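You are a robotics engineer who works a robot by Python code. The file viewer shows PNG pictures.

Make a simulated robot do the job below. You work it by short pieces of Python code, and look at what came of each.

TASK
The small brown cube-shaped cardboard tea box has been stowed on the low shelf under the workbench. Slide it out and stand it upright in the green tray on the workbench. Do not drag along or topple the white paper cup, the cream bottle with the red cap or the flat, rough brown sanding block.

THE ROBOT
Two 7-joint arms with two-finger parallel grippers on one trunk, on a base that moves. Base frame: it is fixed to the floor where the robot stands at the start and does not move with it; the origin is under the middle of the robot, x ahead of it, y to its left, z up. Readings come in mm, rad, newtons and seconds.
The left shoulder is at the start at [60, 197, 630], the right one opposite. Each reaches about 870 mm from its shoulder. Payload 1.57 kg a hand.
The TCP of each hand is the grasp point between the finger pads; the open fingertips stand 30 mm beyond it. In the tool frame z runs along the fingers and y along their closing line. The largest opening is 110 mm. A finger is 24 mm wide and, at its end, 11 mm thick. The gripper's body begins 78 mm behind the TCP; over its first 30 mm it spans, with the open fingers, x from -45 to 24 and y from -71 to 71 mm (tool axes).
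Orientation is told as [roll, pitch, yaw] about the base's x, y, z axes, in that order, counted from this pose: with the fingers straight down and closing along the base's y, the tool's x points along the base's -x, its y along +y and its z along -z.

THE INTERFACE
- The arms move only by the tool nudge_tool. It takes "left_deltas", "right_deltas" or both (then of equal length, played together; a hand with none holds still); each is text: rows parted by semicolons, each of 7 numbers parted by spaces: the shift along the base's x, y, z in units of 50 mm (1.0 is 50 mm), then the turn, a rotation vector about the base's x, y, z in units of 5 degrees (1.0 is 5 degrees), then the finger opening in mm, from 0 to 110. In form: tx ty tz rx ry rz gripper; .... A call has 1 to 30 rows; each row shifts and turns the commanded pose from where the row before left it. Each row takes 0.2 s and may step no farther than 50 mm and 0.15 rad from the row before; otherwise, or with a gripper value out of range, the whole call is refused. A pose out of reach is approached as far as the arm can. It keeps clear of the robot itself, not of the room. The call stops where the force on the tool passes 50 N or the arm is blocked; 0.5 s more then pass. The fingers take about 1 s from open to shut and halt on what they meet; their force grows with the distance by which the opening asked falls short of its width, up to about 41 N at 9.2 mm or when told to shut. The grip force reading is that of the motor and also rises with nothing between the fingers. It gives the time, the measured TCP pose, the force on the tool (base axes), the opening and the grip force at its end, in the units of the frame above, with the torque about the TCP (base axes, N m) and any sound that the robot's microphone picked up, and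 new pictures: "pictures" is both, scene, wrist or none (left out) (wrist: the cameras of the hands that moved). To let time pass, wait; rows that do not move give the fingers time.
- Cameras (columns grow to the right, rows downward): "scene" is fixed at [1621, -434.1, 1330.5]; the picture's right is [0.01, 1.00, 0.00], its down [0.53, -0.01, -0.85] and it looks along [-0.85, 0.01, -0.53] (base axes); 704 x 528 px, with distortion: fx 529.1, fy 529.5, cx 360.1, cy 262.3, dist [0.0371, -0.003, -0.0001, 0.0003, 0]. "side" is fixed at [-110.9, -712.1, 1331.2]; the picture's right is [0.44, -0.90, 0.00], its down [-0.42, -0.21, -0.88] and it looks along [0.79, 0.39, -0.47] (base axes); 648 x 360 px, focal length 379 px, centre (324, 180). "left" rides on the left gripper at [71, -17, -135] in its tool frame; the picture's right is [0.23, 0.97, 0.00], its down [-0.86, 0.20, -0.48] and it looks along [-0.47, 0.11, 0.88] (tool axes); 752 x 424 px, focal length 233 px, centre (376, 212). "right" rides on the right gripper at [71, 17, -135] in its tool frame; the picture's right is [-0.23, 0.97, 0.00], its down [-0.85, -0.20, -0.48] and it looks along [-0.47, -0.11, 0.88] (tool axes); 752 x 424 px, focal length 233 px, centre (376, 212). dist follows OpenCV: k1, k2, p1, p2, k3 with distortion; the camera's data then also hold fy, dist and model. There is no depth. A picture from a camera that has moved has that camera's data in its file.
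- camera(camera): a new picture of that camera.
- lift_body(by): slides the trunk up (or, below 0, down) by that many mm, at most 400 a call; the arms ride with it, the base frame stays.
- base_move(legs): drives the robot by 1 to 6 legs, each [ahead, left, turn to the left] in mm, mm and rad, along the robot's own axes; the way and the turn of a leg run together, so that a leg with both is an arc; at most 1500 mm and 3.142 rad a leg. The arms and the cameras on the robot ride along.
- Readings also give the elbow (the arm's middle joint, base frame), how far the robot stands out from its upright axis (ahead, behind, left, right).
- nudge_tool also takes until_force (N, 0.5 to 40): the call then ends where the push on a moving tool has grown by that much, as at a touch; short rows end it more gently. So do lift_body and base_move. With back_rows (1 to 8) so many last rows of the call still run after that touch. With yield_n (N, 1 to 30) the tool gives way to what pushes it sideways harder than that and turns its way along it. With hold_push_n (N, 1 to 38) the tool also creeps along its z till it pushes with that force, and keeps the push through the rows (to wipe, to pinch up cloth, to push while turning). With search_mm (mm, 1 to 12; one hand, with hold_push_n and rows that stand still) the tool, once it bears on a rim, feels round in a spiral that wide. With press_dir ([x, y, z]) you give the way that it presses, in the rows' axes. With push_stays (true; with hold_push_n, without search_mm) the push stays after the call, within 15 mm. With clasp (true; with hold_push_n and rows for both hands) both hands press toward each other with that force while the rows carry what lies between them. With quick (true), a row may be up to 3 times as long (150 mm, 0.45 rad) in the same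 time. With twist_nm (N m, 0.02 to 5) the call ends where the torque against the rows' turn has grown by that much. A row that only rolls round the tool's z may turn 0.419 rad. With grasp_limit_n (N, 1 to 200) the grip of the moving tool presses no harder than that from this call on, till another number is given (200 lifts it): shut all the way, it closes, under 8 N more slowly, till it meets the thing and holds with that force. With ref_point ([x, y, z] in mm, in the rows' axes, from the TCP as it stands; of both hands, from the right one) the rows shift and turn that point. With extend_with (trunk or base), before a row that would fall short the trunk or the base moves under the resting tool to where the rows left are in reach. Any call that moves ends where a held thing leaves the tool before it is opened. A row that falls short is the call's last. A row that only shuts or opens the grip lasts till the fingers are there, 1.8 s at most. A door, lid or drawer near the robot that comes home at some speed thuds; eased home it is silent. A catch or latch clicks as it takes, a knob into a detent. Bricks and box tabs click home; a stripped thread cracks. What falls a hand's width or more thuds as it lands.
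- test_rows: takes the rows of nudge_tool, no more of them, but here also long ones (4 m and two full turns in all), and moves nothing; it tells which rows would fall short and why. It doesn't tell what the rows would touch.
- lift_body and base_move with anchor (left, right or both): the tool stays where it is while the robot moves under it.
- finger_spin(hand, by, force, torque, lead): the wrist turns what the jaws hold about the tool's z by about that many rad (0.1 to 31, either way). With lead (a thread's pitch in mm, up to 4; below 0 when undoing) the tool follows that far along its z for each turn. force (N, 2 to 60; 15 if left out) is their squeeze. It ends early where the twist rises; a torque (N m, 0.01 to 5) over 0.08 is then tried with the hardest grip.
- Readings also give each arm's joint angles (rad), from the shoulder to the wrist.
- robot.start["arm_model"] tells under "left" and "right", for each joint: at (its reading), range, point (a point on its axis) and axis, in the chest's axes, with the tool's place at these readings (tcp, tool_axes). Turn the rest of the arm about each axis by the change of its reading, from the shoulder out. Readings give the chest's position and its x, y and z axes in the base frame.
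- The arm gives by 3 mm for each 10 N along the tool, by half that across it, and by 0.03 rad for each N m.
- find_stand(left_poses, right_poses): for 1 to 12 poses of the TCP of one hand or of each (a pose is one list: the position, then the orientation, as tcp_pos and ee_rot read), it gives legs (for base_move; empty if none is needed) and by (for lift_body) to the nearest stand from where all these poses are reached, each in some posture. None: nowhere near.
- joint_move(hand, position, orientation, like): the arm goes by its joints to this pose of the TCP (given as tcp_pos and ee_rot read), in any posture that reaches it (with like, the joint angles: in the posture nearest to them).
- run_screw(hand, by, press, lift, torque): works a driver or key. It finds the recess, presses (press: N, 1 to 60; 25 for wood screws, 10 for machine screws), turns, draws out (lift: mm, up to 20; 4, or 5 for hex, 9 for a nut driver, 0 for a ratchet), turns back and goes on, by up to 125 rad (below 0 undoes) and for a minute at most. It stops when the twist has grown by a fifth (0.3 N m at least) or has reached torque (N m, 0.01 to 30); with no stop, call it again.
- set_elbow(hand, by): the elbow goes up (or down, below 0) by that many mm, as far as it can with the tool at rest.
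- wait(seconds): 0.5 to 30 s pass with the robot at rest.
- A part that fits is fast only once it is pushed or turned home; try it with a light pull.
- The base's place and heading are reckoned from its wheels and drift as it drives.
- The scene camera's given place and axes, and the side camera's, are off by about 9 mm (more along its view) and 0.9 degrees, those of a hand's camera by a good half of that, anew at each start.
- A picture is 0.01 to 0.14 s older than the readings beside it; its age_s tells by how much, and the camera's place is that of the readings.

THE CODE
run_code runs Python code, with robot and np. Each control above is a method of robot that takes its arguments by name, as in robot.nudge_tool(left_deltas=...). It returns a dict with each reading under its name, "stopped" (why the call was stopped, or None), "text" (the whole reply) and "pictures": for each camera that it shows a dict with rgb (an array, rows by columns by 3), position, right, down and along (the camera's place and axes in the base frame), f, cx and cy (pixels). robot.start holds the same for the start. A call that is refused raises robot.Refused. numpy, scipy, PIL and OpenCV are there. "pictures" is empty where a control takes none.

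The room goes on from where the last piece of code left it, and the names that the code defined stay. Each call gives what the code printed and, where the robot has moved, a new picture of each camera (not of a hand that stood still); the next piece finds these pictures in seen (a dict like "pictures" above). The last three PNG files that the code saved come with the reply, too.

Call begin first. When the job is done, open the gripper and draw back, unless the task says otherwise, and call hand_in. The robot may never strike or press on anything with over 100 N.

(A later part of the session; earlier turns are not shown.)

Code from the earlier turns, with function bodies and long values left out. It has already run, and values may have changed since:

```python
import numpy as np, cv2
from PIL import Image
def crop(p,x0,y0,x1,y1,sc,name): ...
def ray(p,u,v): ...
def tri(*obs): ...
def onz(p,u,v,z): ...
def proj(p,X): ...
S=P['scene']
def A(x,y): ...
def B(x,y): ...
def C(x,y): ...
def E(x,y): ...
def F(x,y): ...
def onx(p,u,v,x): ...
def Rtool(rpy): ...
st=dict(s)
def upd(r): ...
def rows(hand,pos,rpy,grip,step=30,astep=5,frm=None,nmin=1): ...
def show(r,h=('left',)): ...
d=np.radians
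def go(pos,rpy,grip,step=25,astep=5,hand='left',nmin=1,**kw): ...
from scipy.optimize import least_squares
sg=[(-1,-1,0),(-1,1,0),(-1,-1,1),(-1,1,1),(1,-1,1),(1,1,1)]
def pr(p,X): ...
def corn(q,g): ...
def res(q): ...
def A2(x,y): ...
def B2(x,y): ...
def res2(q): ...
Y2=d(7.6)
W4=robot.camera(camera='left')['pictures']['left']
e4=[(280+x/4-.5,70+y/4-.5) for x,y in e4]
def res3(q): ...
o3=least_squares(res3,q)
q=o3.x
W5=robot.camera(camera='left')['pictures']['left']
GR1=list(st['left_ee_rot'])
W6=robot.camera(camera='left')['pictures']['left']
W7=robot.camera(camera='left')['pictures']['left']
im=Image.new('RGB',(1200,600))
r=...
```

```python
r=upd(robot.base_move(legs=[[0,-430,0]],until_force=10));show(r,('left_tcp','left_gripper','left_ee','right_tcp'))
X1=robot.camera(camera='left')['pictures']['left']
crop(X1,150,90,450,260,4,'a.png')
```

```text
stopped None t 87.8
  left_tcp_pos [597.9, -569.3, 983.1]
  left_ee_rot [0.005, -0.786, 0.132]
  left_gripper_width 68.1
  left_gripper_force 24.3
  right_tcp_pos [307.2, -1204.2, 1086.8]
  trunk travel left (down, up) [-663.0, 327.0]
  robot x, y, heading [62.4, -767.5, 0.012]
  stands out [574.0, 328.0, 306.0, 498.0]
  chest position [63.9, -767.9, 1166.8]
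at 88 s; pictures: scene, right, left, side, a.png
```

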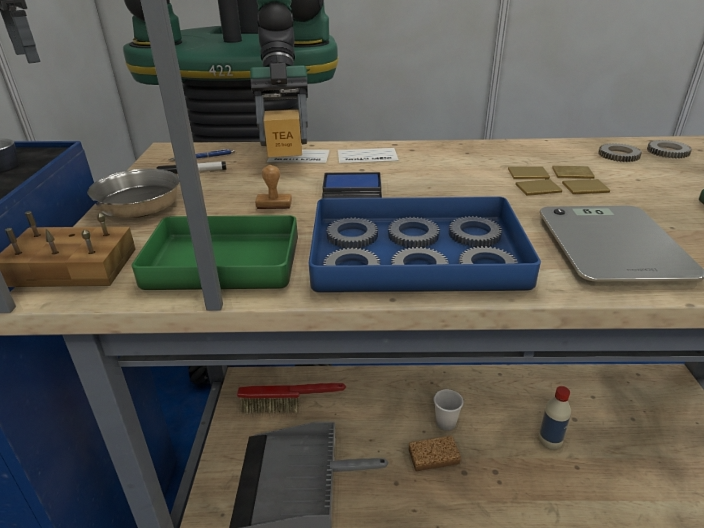

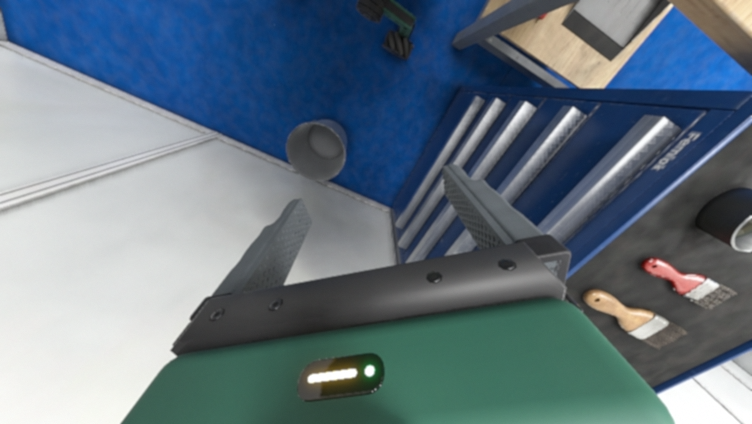

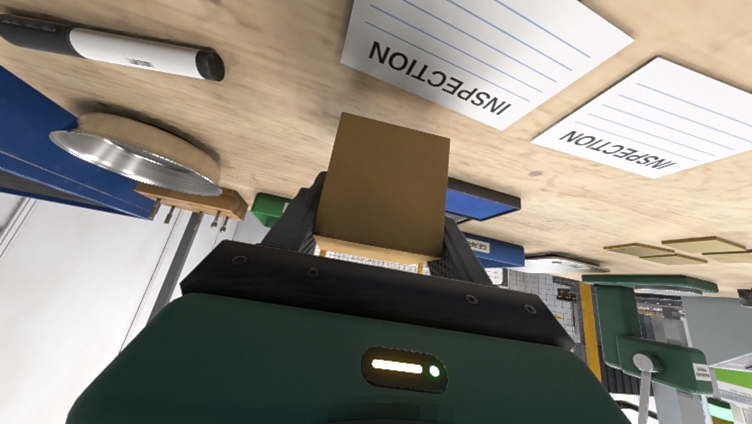

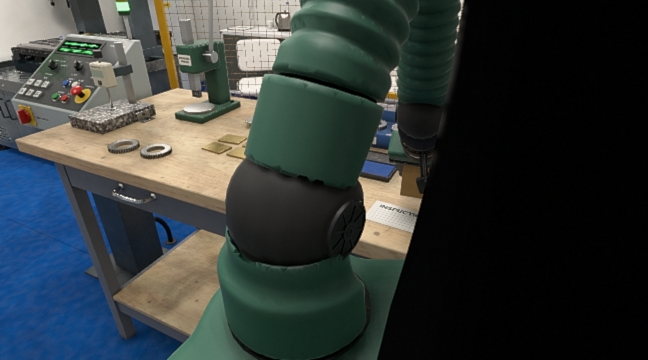

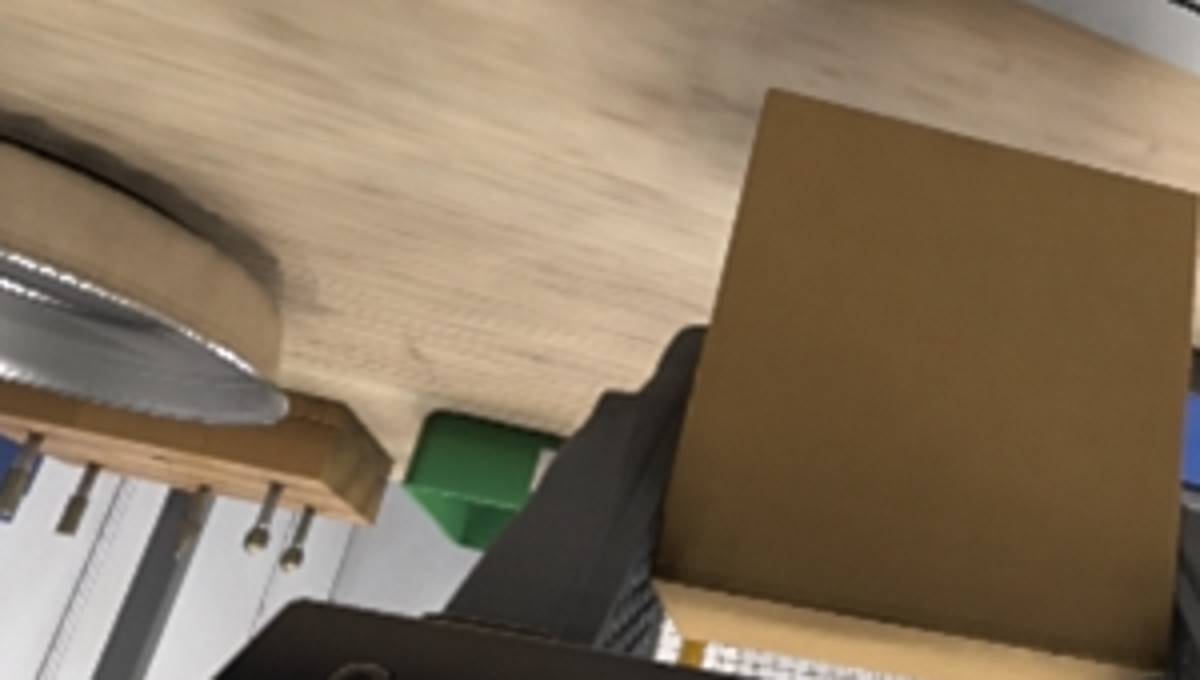

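```python
r=go([640,-640,1065],[0,d(-45),0],0,step=12,astep=2)
r=upd(robot.base_move(legs=[[70,0,0]],until_force=10));show(r,('left_tcp','left_gripper','left_ee','right_tcp'))
w1=([948,-640,1040],[0,d(-45),0]);w2=([948,-640,948],[0,d(-45),0])
print(robot.test_rows(left_deltas=rows('left',*w1,0,step=20)+';'+rows('left',*w2,0,step=20,frm=w1))['text'])
X2=robot.camera(camera='left')['pictures']['left']
crop(X2,230,70,560,270,4,'a.png')
```

```text
stopped None t 90.2
  left_tcp_pos [640.4, -639.1, 1065.1]
  left_ee_rot [-0.007, -0.785, 0.005]
  left_contact_force [-0.1, -0.8, -0.9]
  left_torque [-0.01, 0.02, 0.01]
  left_gripper_width 68.1
  left_gripper_force 24.0
  left_joint angles [-0.532, 0.328, -0.363, 2.133, 0.464, -0.08, -0.255]
  left_elbow [240.2, -622.1, 1451.5]
  left joints allow a turn about the tool's z of [0.698, -4.189]
  trunk travel left (down, up) [-663.0, 327.0]
  robot x, y, heading [62.4, -767.4, 0.012]
  stands out [611.0, 328.0, 306.0, 497.0]
  chest position [63.8, -767.5, 1166.8]
stopped None t 92.4
  left_tcp_pos [710.8, -637.8, 1066.4]
  left_ee_rot [-0.009, -0.785, 0.005]
  left_gripper_width 68.1
  left_gripper_force 24.0
  right_tcp_pos [378.7, -1202.4, 1086.8]
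  trunk travel left (down, up) [-663.0, 327.0]
  robot x, y, heading [131.8, -763.5, 0.007]
  stands out [610.0, 332.0, 306.0, 497.0]
  chest position [135.0, -764.5, 1166.8]
every row is in reach
at 92 s; pictures: scene, right, left, side, a.png
```

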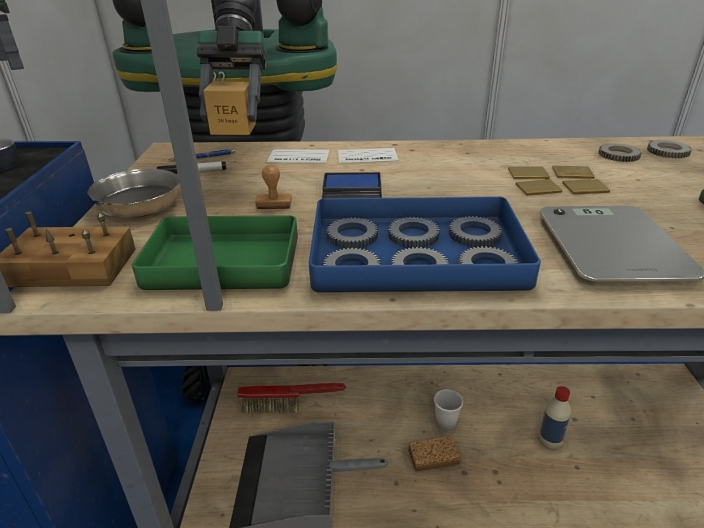

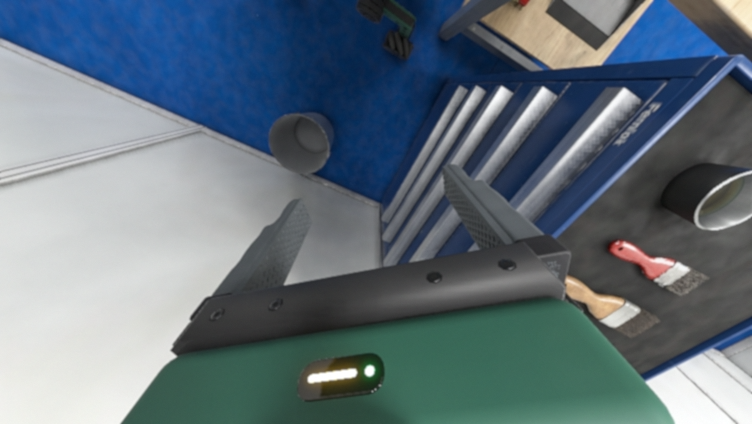

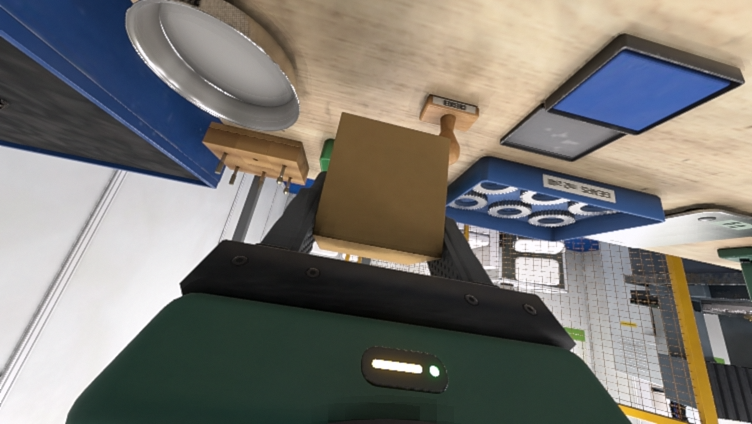

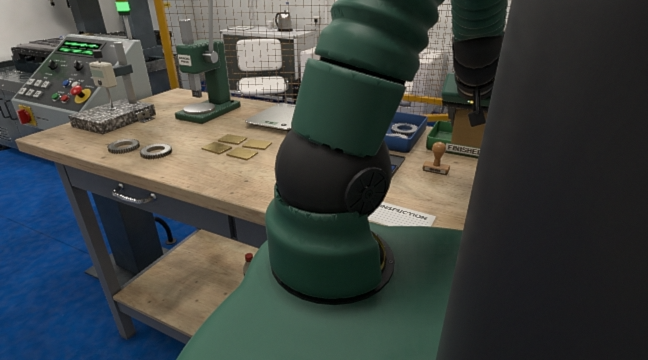

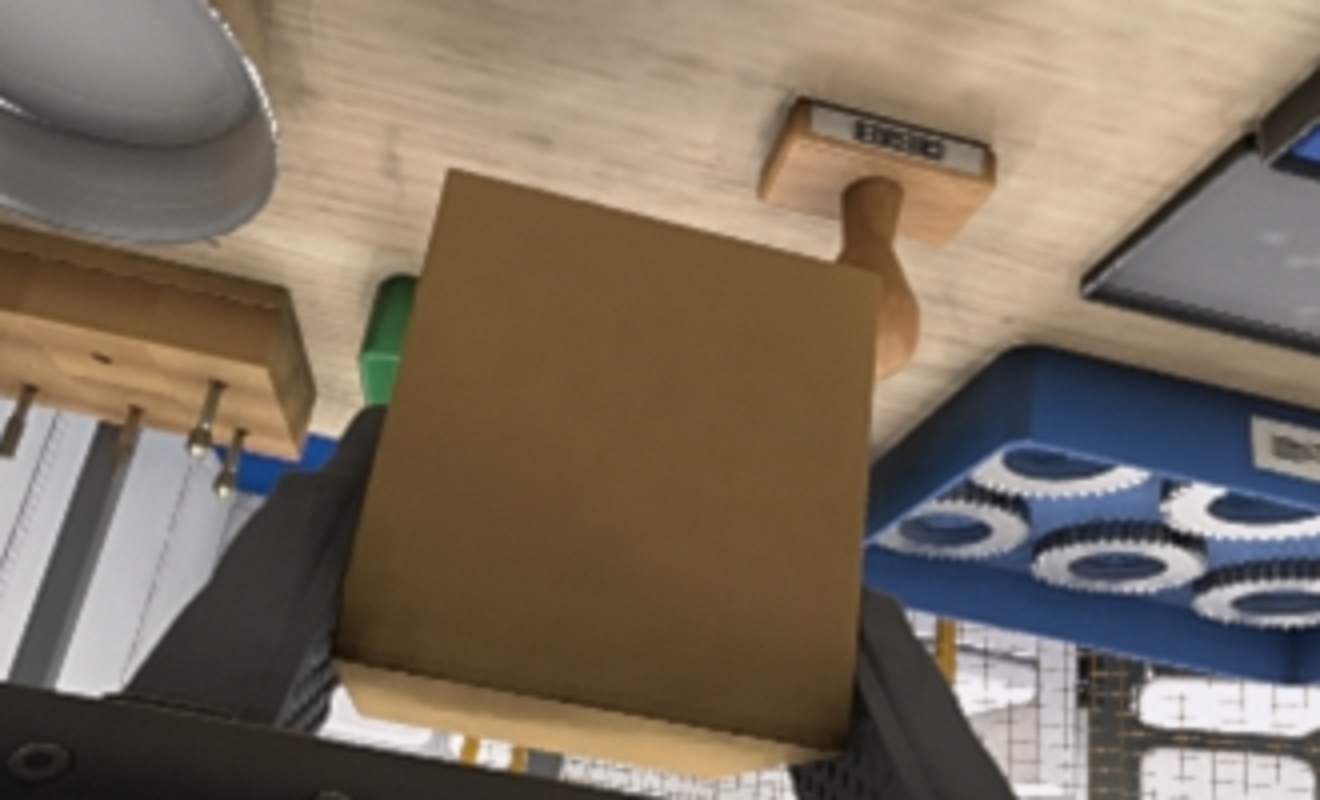

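```python
print('tray corner',onz(X2,230+365/4,70+355/4,940),onz(X2,230+390/4,70+277/4,900),'stamp',onz(X2,230+800/4,70+98/4,900),onz(X2,230+990/4,70+142/4,900))
r=go([940,-640,1040],[0,d(-45),0],0,step=10,astep=2)
r=upd(robot.wait(seconds=0.6))
X3=robot.camera(camera='left')['pictures']['left']
crop(X3,200,0,600,270,3,'a.png')
crop(robot.camera(camera='scene')['pictures']['scene'],100,60,340,320,4,'b.png')
```

```text
tray corner [ 904.  -716.4  940. ] [ 909.9 -715.9  900. ] stamp [ 769.  -594.7  900. ] [ 766.4 -538.6  900. ]
stopped None t 97.6
  left_tcp_pos [942.2, -639.9, 1038.7]
  left_ee_rot [-0.009, -0.785, 0.005]
  left_contact_force [0.5, -0.7, -0.6]
  left_torque [0.03, 0.03, -0.02]
  left_gripper_width 68.1
  left_gripper_force 24.2
  left_joint angles [-0.309, 1.049, -0.386, 0.948, 0.438, 0.414, -0.098]
  left_elbow [468.1, -636.1, 1294.9]
  left joints allow a turn about the tool's z of [3.665, -2.269]
  trunk travel left (down, up) [-663.0, 327.0]
  robot x, y, heading [131.5, -763.5, 0.007]
  stands out [842.0, 332.0, 306.0, 497.0]
  chest position [134.5, -764.3, 1167.0]
at 98 s; pictures: scene, left, side, a.png, b.png
```

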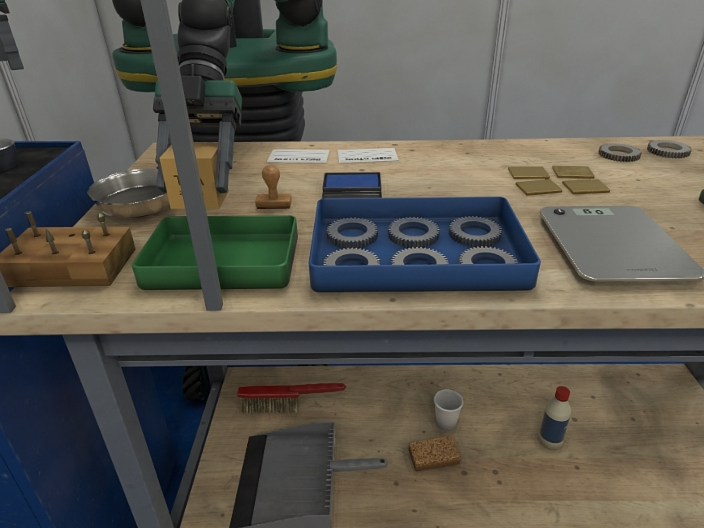

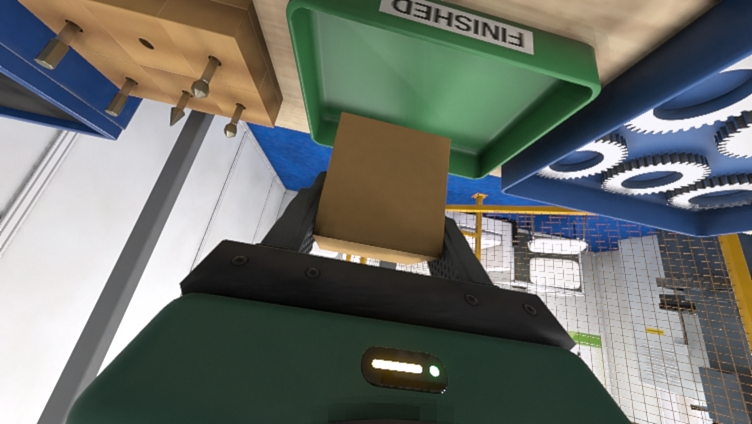

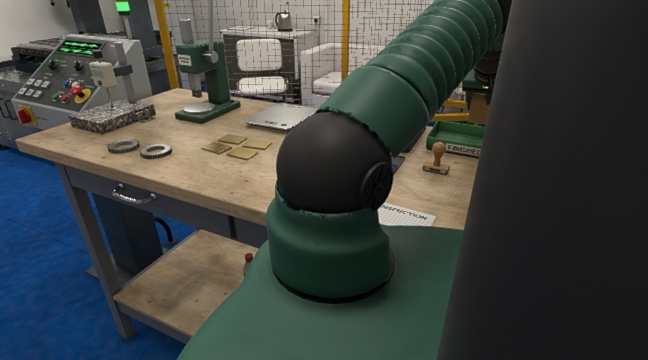

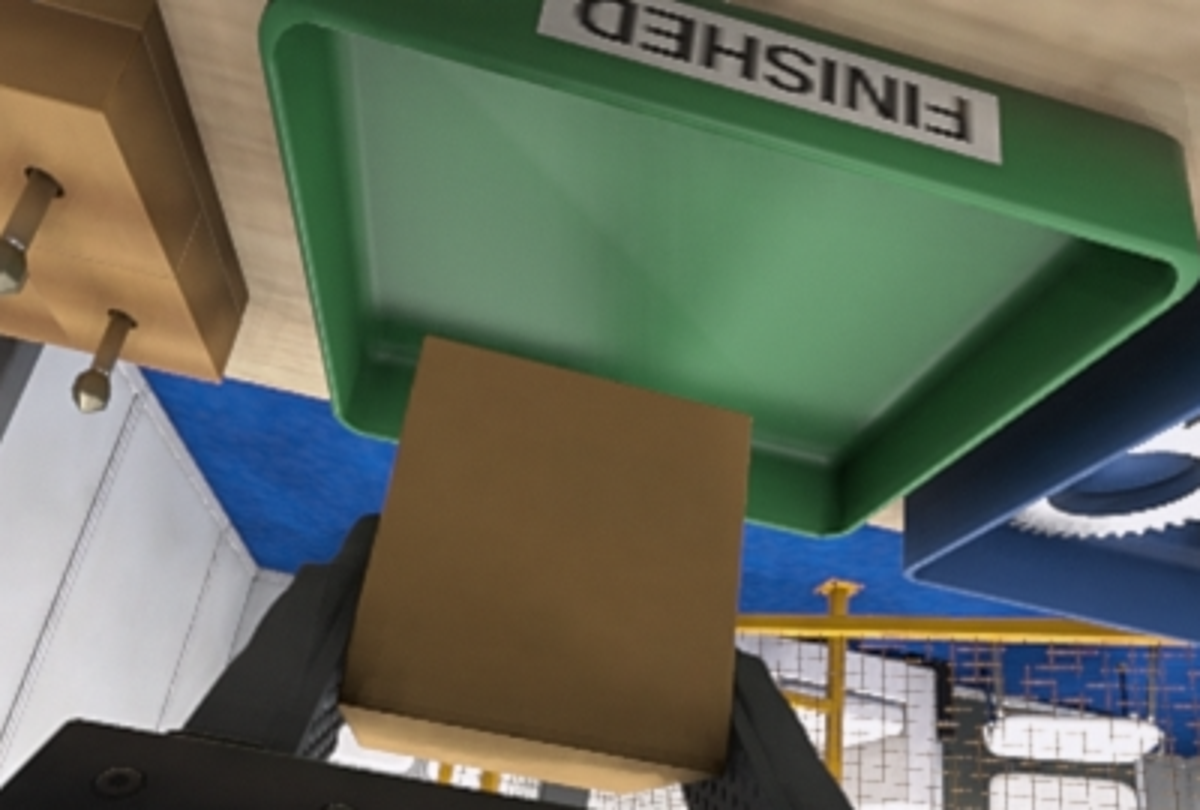

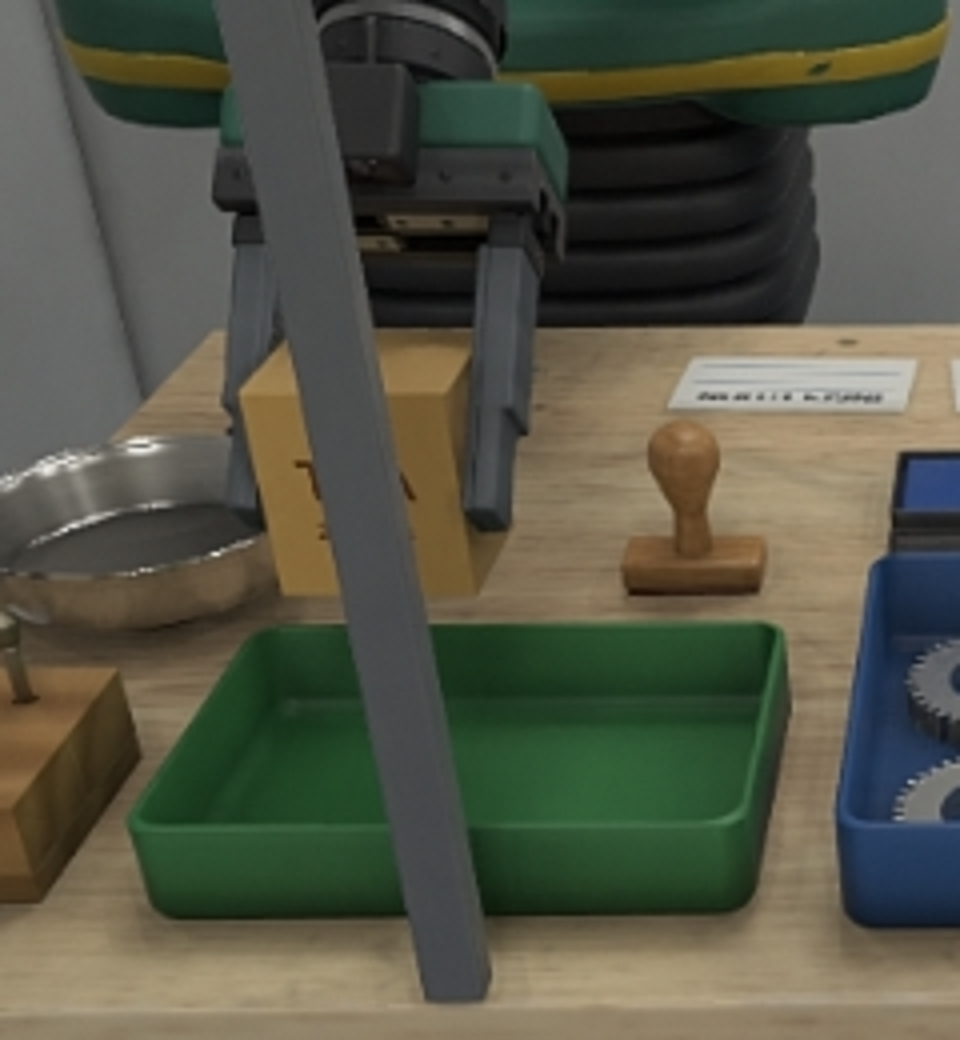

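```python
def H(x,y):return (X3,200+x/3,y/3)
for z in (936,940,944):
    cs=np.array([onz(*H(*u),z) for u in [(275,22),(1195,268),(340,425),(835,536)]]);print(z,cs.tolist(),cs.mean(0))
print(tri(H(275,22),(X2,230+365/4,70+355/4)))
```

```text
936 [[904.6, -716.3, 936.0], [899.3, -512.5, 936.0], [1049.8, -717.2, 936.0], [1045.0, -508.4, 936.0]] [ 974.675 -613.6    936.   ]
940 [[901.7, -714.7, 940.0], [896.5, -516.4, 940.0], [1042.9, -715.6, 940.0], [1038.3, -512.4, 940.0]] [ 969.85  -614.775  940.   ]
944 [[898.7, -713.1, 944.0], [893.7, -520.3, 944.0], [1036.1, -713.9, 944.0], [1031.5, -516.4, 944.0]] [ 965.    -615.925  944.   ]
(array([ 901.1, -715.1,  941.1]), [0.8, 0.8])
at 98 s; pictures: none, as the robot has not moved
```

```python
w1=([965,-625,1010],[GR1[0],GR1[1],0]);w2=([965,-625,945],[GR1[0],GR1[1],0])
t=robot.test_rows(left_deltas=rows('left',*w1,0,step=10)+';'+rows('left',*w2,0,step=10,frm=w1))['text'];print(t)
if 'every row' in t:
    r=go(*w1,0,step=8)
    r=go([965,-625,964],w1[1],0,step=6,until_force=4)
    X4=r['pictures']['left']
```

```text
every row is in reach
stopped None t 99.7
  left_tcp_pos [964.0, -625.2, 1010.5]
  left_ee_rot [0.005, -0.79, -0.004]
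  left_contact_force [0.2, -0.6, 0.0]
  left_torque [0.0, -0.03, -0.01]
  left_gripper_width 68.1
  left_gripper_force 24.4
  left_joint angles [-0.25, 1.19, -0.384, 0.757, 0.436, 0.452, -0.084]
  left_elbow [484.6, -624.6, 1252.2]
  left joints allow a turn about the tool's z of [3.491, -3.316]
  trunk travel left (down, up) [-663.0, 327.0]
  robot x, y, heading [131.6, -763.5, 0.007]
  stands out [864.0, 332.0, 306.0, 497.0]
  chest position [134.3, -764.2, 1167.1]
stopped None t 101.9
  left_tcp_pos [966.5, -624.9, 964.6]
  left_ee_rot [0.008, -0.791, -0.006]
  left_contact_force [0.7, 1.0, 0.0]
  left_torque [0.0, 0.0, -0.02]
  left_gripper_width 68.1
  left_gripper_force 24.4
  left_joint angles [-0.237, 1.278, -0.363, 0.73, 0.44, 0.389, -0.086]
  left_elbow [492.9, -620.0, 1227.6]
  left joints allow a turn about the tool's z of [3.491, -3.316]
  trunk travel left (down, up) [-663.0, 327.0]
  robot x, y, heading [131.5, -763.5, 0.007]
  stands out [866.0, 332.0, 306.0, 497.0]
  chest position [134.5, -764.2, 1167.0]
at 102 s; pictures: scene, left, side
```

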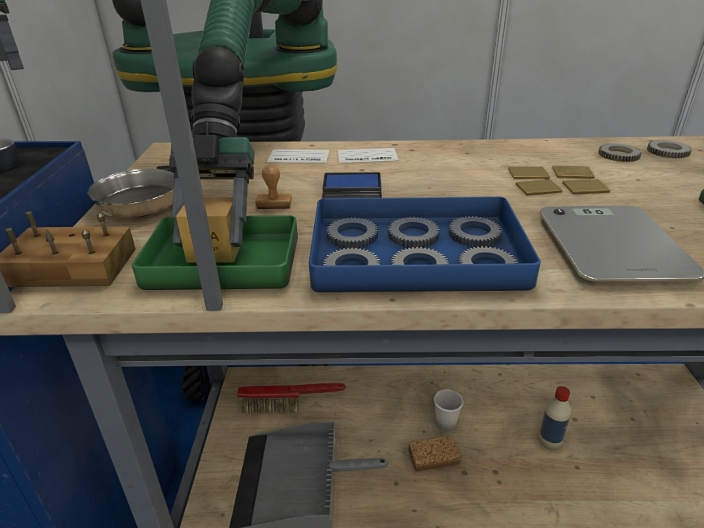

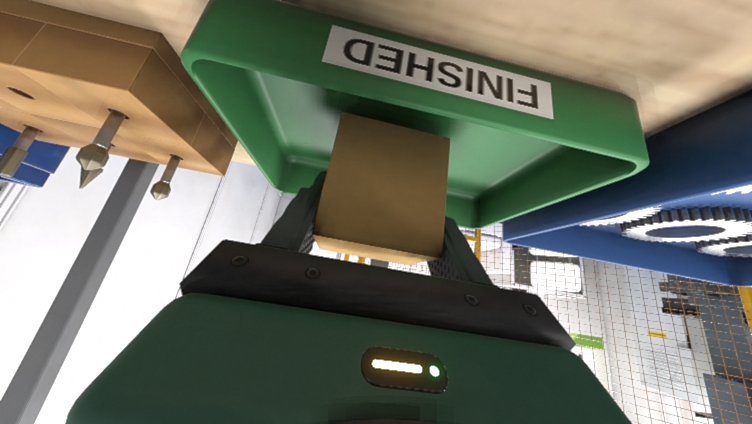

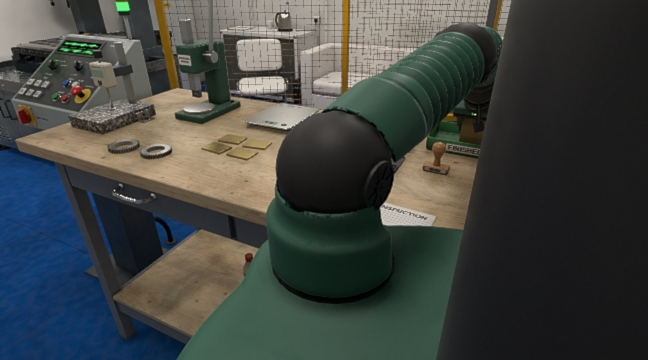

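```python
r=upd(robot.nudge_tool(left_deltas=';'.join(['0 0 -0.02 0 0 0 0']*22),until_force=2.5,pictures='wrist'));show(r)
r=upd(robot.wait(seconds=1));print(r['left_tcp_pos'],r['left_mean force'])
```

```text
stopped stopped in row 15 (left hand): the force on the tool changed by as much as was asked; the commanded pose now lies on the row's line, as far along as the tool got t 105.5
  left_tcp_pos [966.5, -624.9, 952.0]
  left_ee_rot [0.002, -0.786, -0.002]
  left_contact_force [-0.6, 0.4, -0.5]
  left_torque [-0.01, 0.01, 0.02]
  left_gripper_width 68.1
  left_gripper_force 24.2
  left_joint angles [-0.232, 1.306, -0.358, 0.712, 0.44, 0.38, -0.082]
  left_elbow [495.7, -620.8, 1217.7]
  left joints allow a turn about the tool's z of [3.491, -3.316]
  trunk travel left (down, up) [-663.0, 327.0]
  robot x, y, heading [131.5, -763.5, 0.007]
  stands out [866.0, 332.0, 306.0, 497.0]
  chest position [134.2, -764.3, 1167.0]
[966.7, -625.0, 952.1] [-0.14, 0.22, -0.41]
at 106 s; pictures: scene, left, side
```

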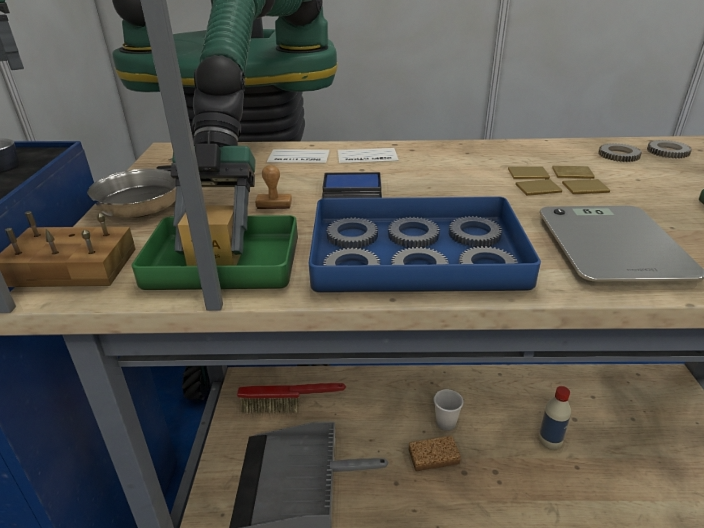

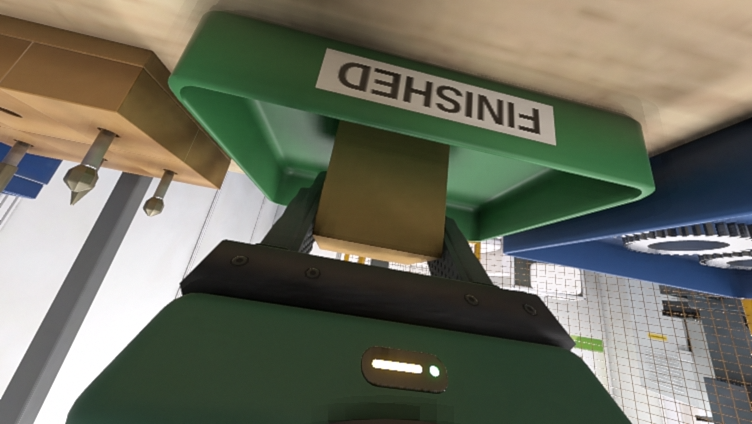

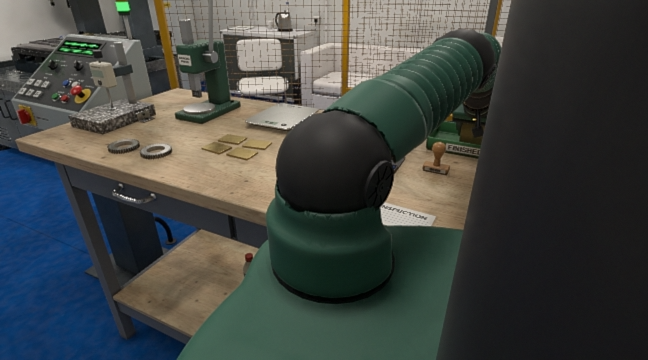

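```python
r=upd(robot.nudge_tool(left_deltas='0 0 -0.012 0 0 0 0;0 0 0 0 0 0 0;0 0 0 0 0 0 0'));print(r['left_tcp_pos'],r['left_mean force'])
r=upd(robot.nudge_tool(left_deltas=';'.join('0 0 0 0 0 0 %d'%g for g in (72,76,82,88,94,98,98,98)),pictures='wrist'));show(r);print([l for l in r['text'].split('\n') if 'heard' in l])
```

```text
[966.7, -625.0, 952.1] [0.09, -0.13, -1.17]
stopped None t 109.7
  left_tcp_pos [966.9, -625.0, 952.1]
  left_ee_rot [0.002, -0.782, 0.0]
  left_contact_force [0.3, -0.1, 1.0]
  left_mean force [-0.03, 0.11, -0.05]
  left_torque [0.03, -0.03, -0.01]
  left_gripper_width 98.2
  left_gripper_force 0.1
  left_joint angles [-0.229, 1.312, -0.36, 0.696, 0.44, 0.394, -0.079]
  left_elbow [494.8, -620.0, 1216.4]
  left joints allow a turn about the tool's z of [3.491, -3.316]
  trunk travel left (down, up) [-663.0, 327.0]
  robot x, y, heading [131.6, -763.5, 0.007]
  stands out [866.0, 332.0, 306.0, 497.0]
  chest position [134.2, -764.3, 1167.0]
[]
at 110 s; pictures: scene, left, side
```

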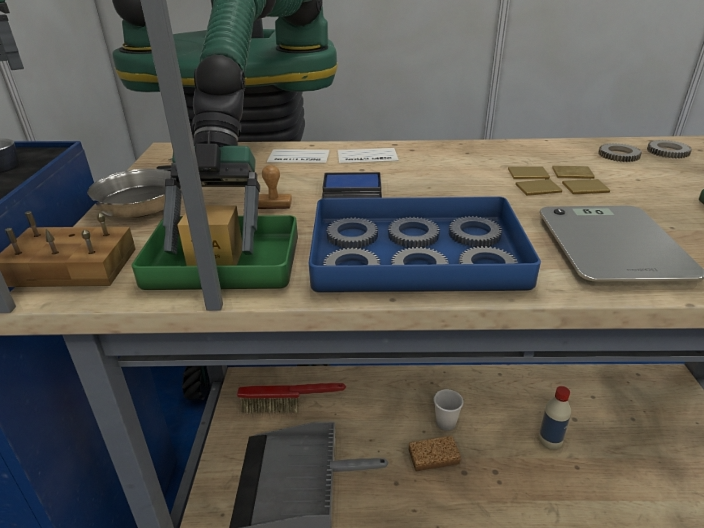

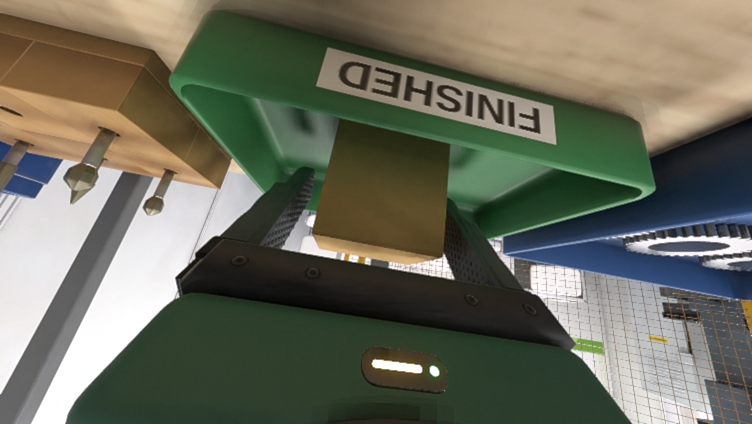

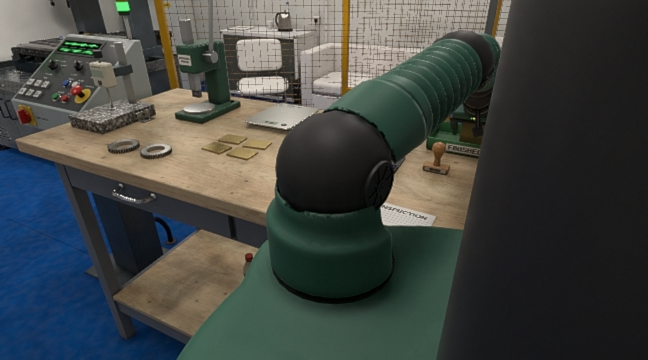

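```python
r=go([945,-625,1070],[0,d(-45),0],98,step=12)
Y1=r['pictures']['left']
r=go([740,-610,1110],[0,d(-45),0],110,step=25)
r=upd(robot.wait(seconds=2))
SE=robot.camera(camera='scene')['pictures']['scene']
crop(Y1,200,0,620,260,3,'a.png')
df=np.abs(cv2.GaussianBlur(SE['rgb'],(0,0),1).astype(int)-cv2.GaussianBlur(S['rgb'],(0,0),1).astype(int)).max(2)
Image.fromarray(np.clip(df*5,0,255).astype(np.uint8)).resize((1056,792)).save('b.png')
crop(SE,100,160,340,320,4,'c.png')
```

```text
stopped None t 112.2
  left_tcp_pos [943.8, -623.1, 1070.1]
  left_ee_rot [-0.001, -0.791, -0.003]
  left_contact_force [0.4, 0.3, 0.3]
  left_torque [0.0, 0.02, -0.02]
  left_gripper_width 98.2
  left_gripper_force 0.1
  left_joint angles [-0.274, 1.004, -0.368, 0.929, 0.401, 0.468, -0.101]
  left_elbow [466.2, -624.8, 1306.9]
  left joints allow a turn about the tool's z of [3.491, -3.316]
  trunk travel left (down, up) [-663.0, 327.0]
  robot x, y, heading [131.6, -763.5, 0.007]
  stands out [843.0, 332.0, 306.0, 497.0]
  chest position [134.1, -764.4, 1166.7]
stopped None t 114.5
  left_tcp_pos [741.1, -612.5, 1108.1]
  left_ee_rot [0.003, -0.785, -0.001]
  left_contact_force [-0.2, 0.0, 0.2]
  left_torque [-0.03, 0.01, 0.02]
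  left_gripper_width 109.9
  left_gripper_force 0.2
  left_joint angles [-0.496, 0.309, -0.419, 1.993, 0.321, 0.087, -0.175]
  left_elbow [308.2, -609.6, 1453.8]
  left joints allow a turn about the tool's z of [4.189, -0.873]
  trunk travel left (down, up) [-663.0, 327.0]
  robot x, y, heading [131.5, -763.5, 0.007]
  stands out [640.0, 332.0, 306.0, 497.0]
  chest position [133.7, -764.3, 1166.7]
at 116 s; pictures: scene, left, side, a.png, b.png, c.png
```

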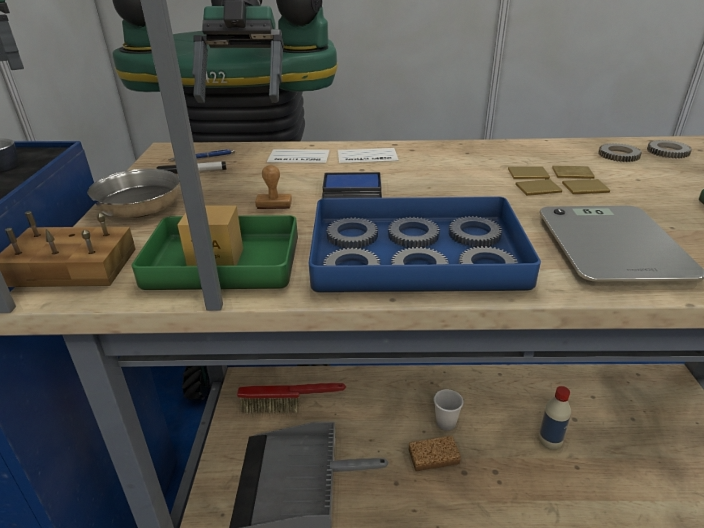

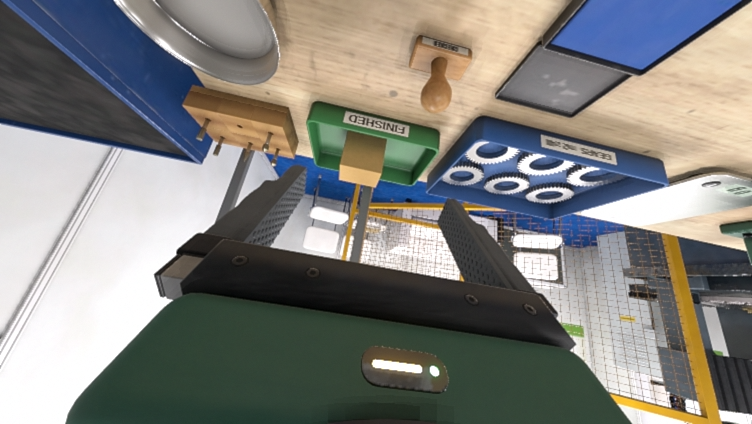

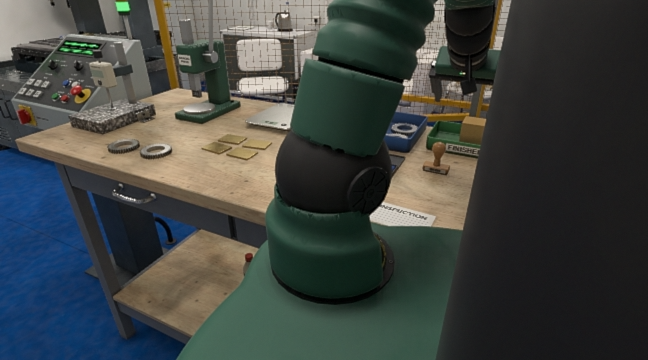

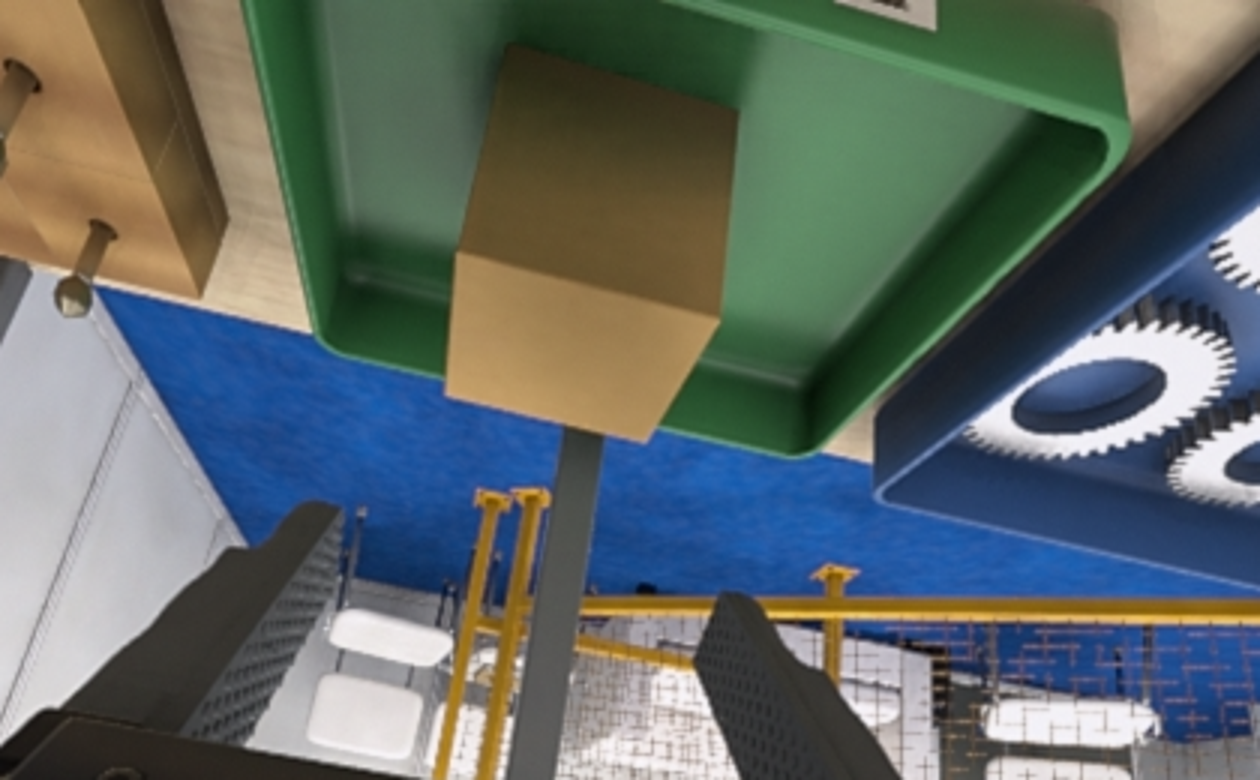

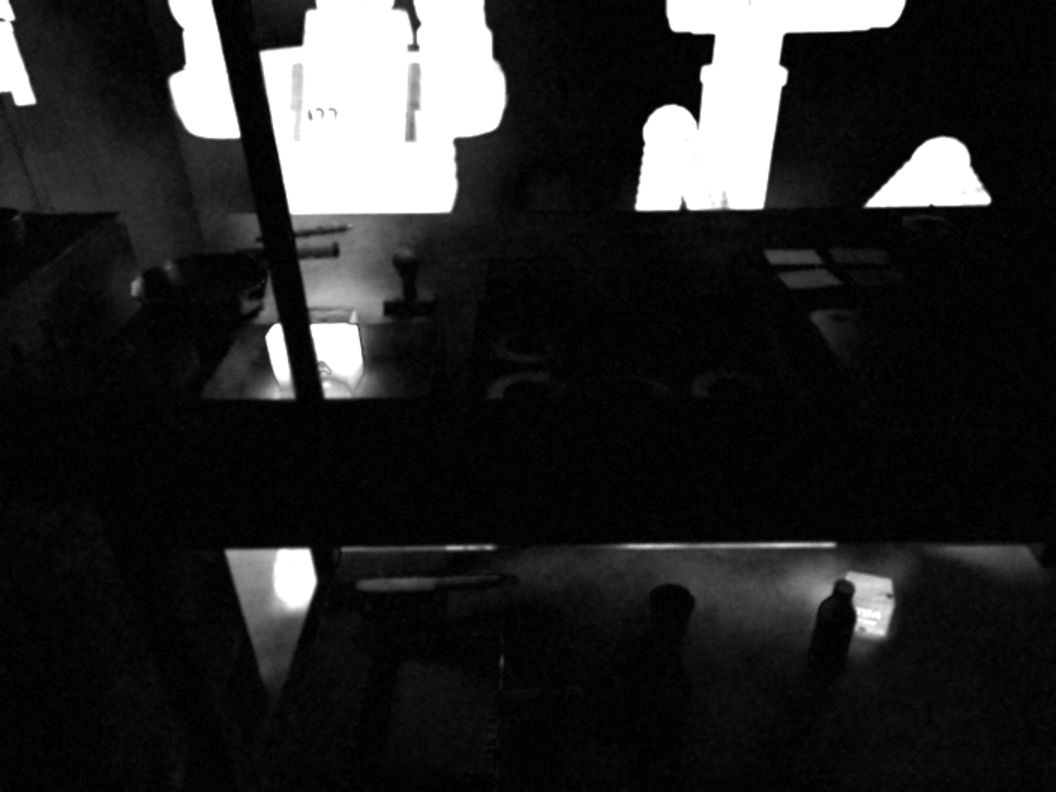

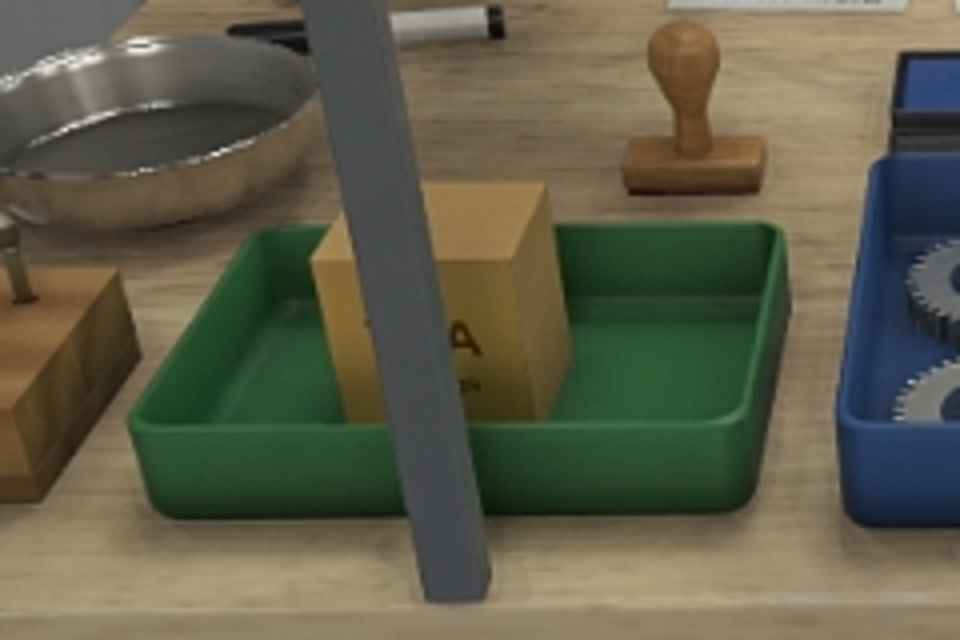

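Request:
hand_in()

```text
Handed in.
```

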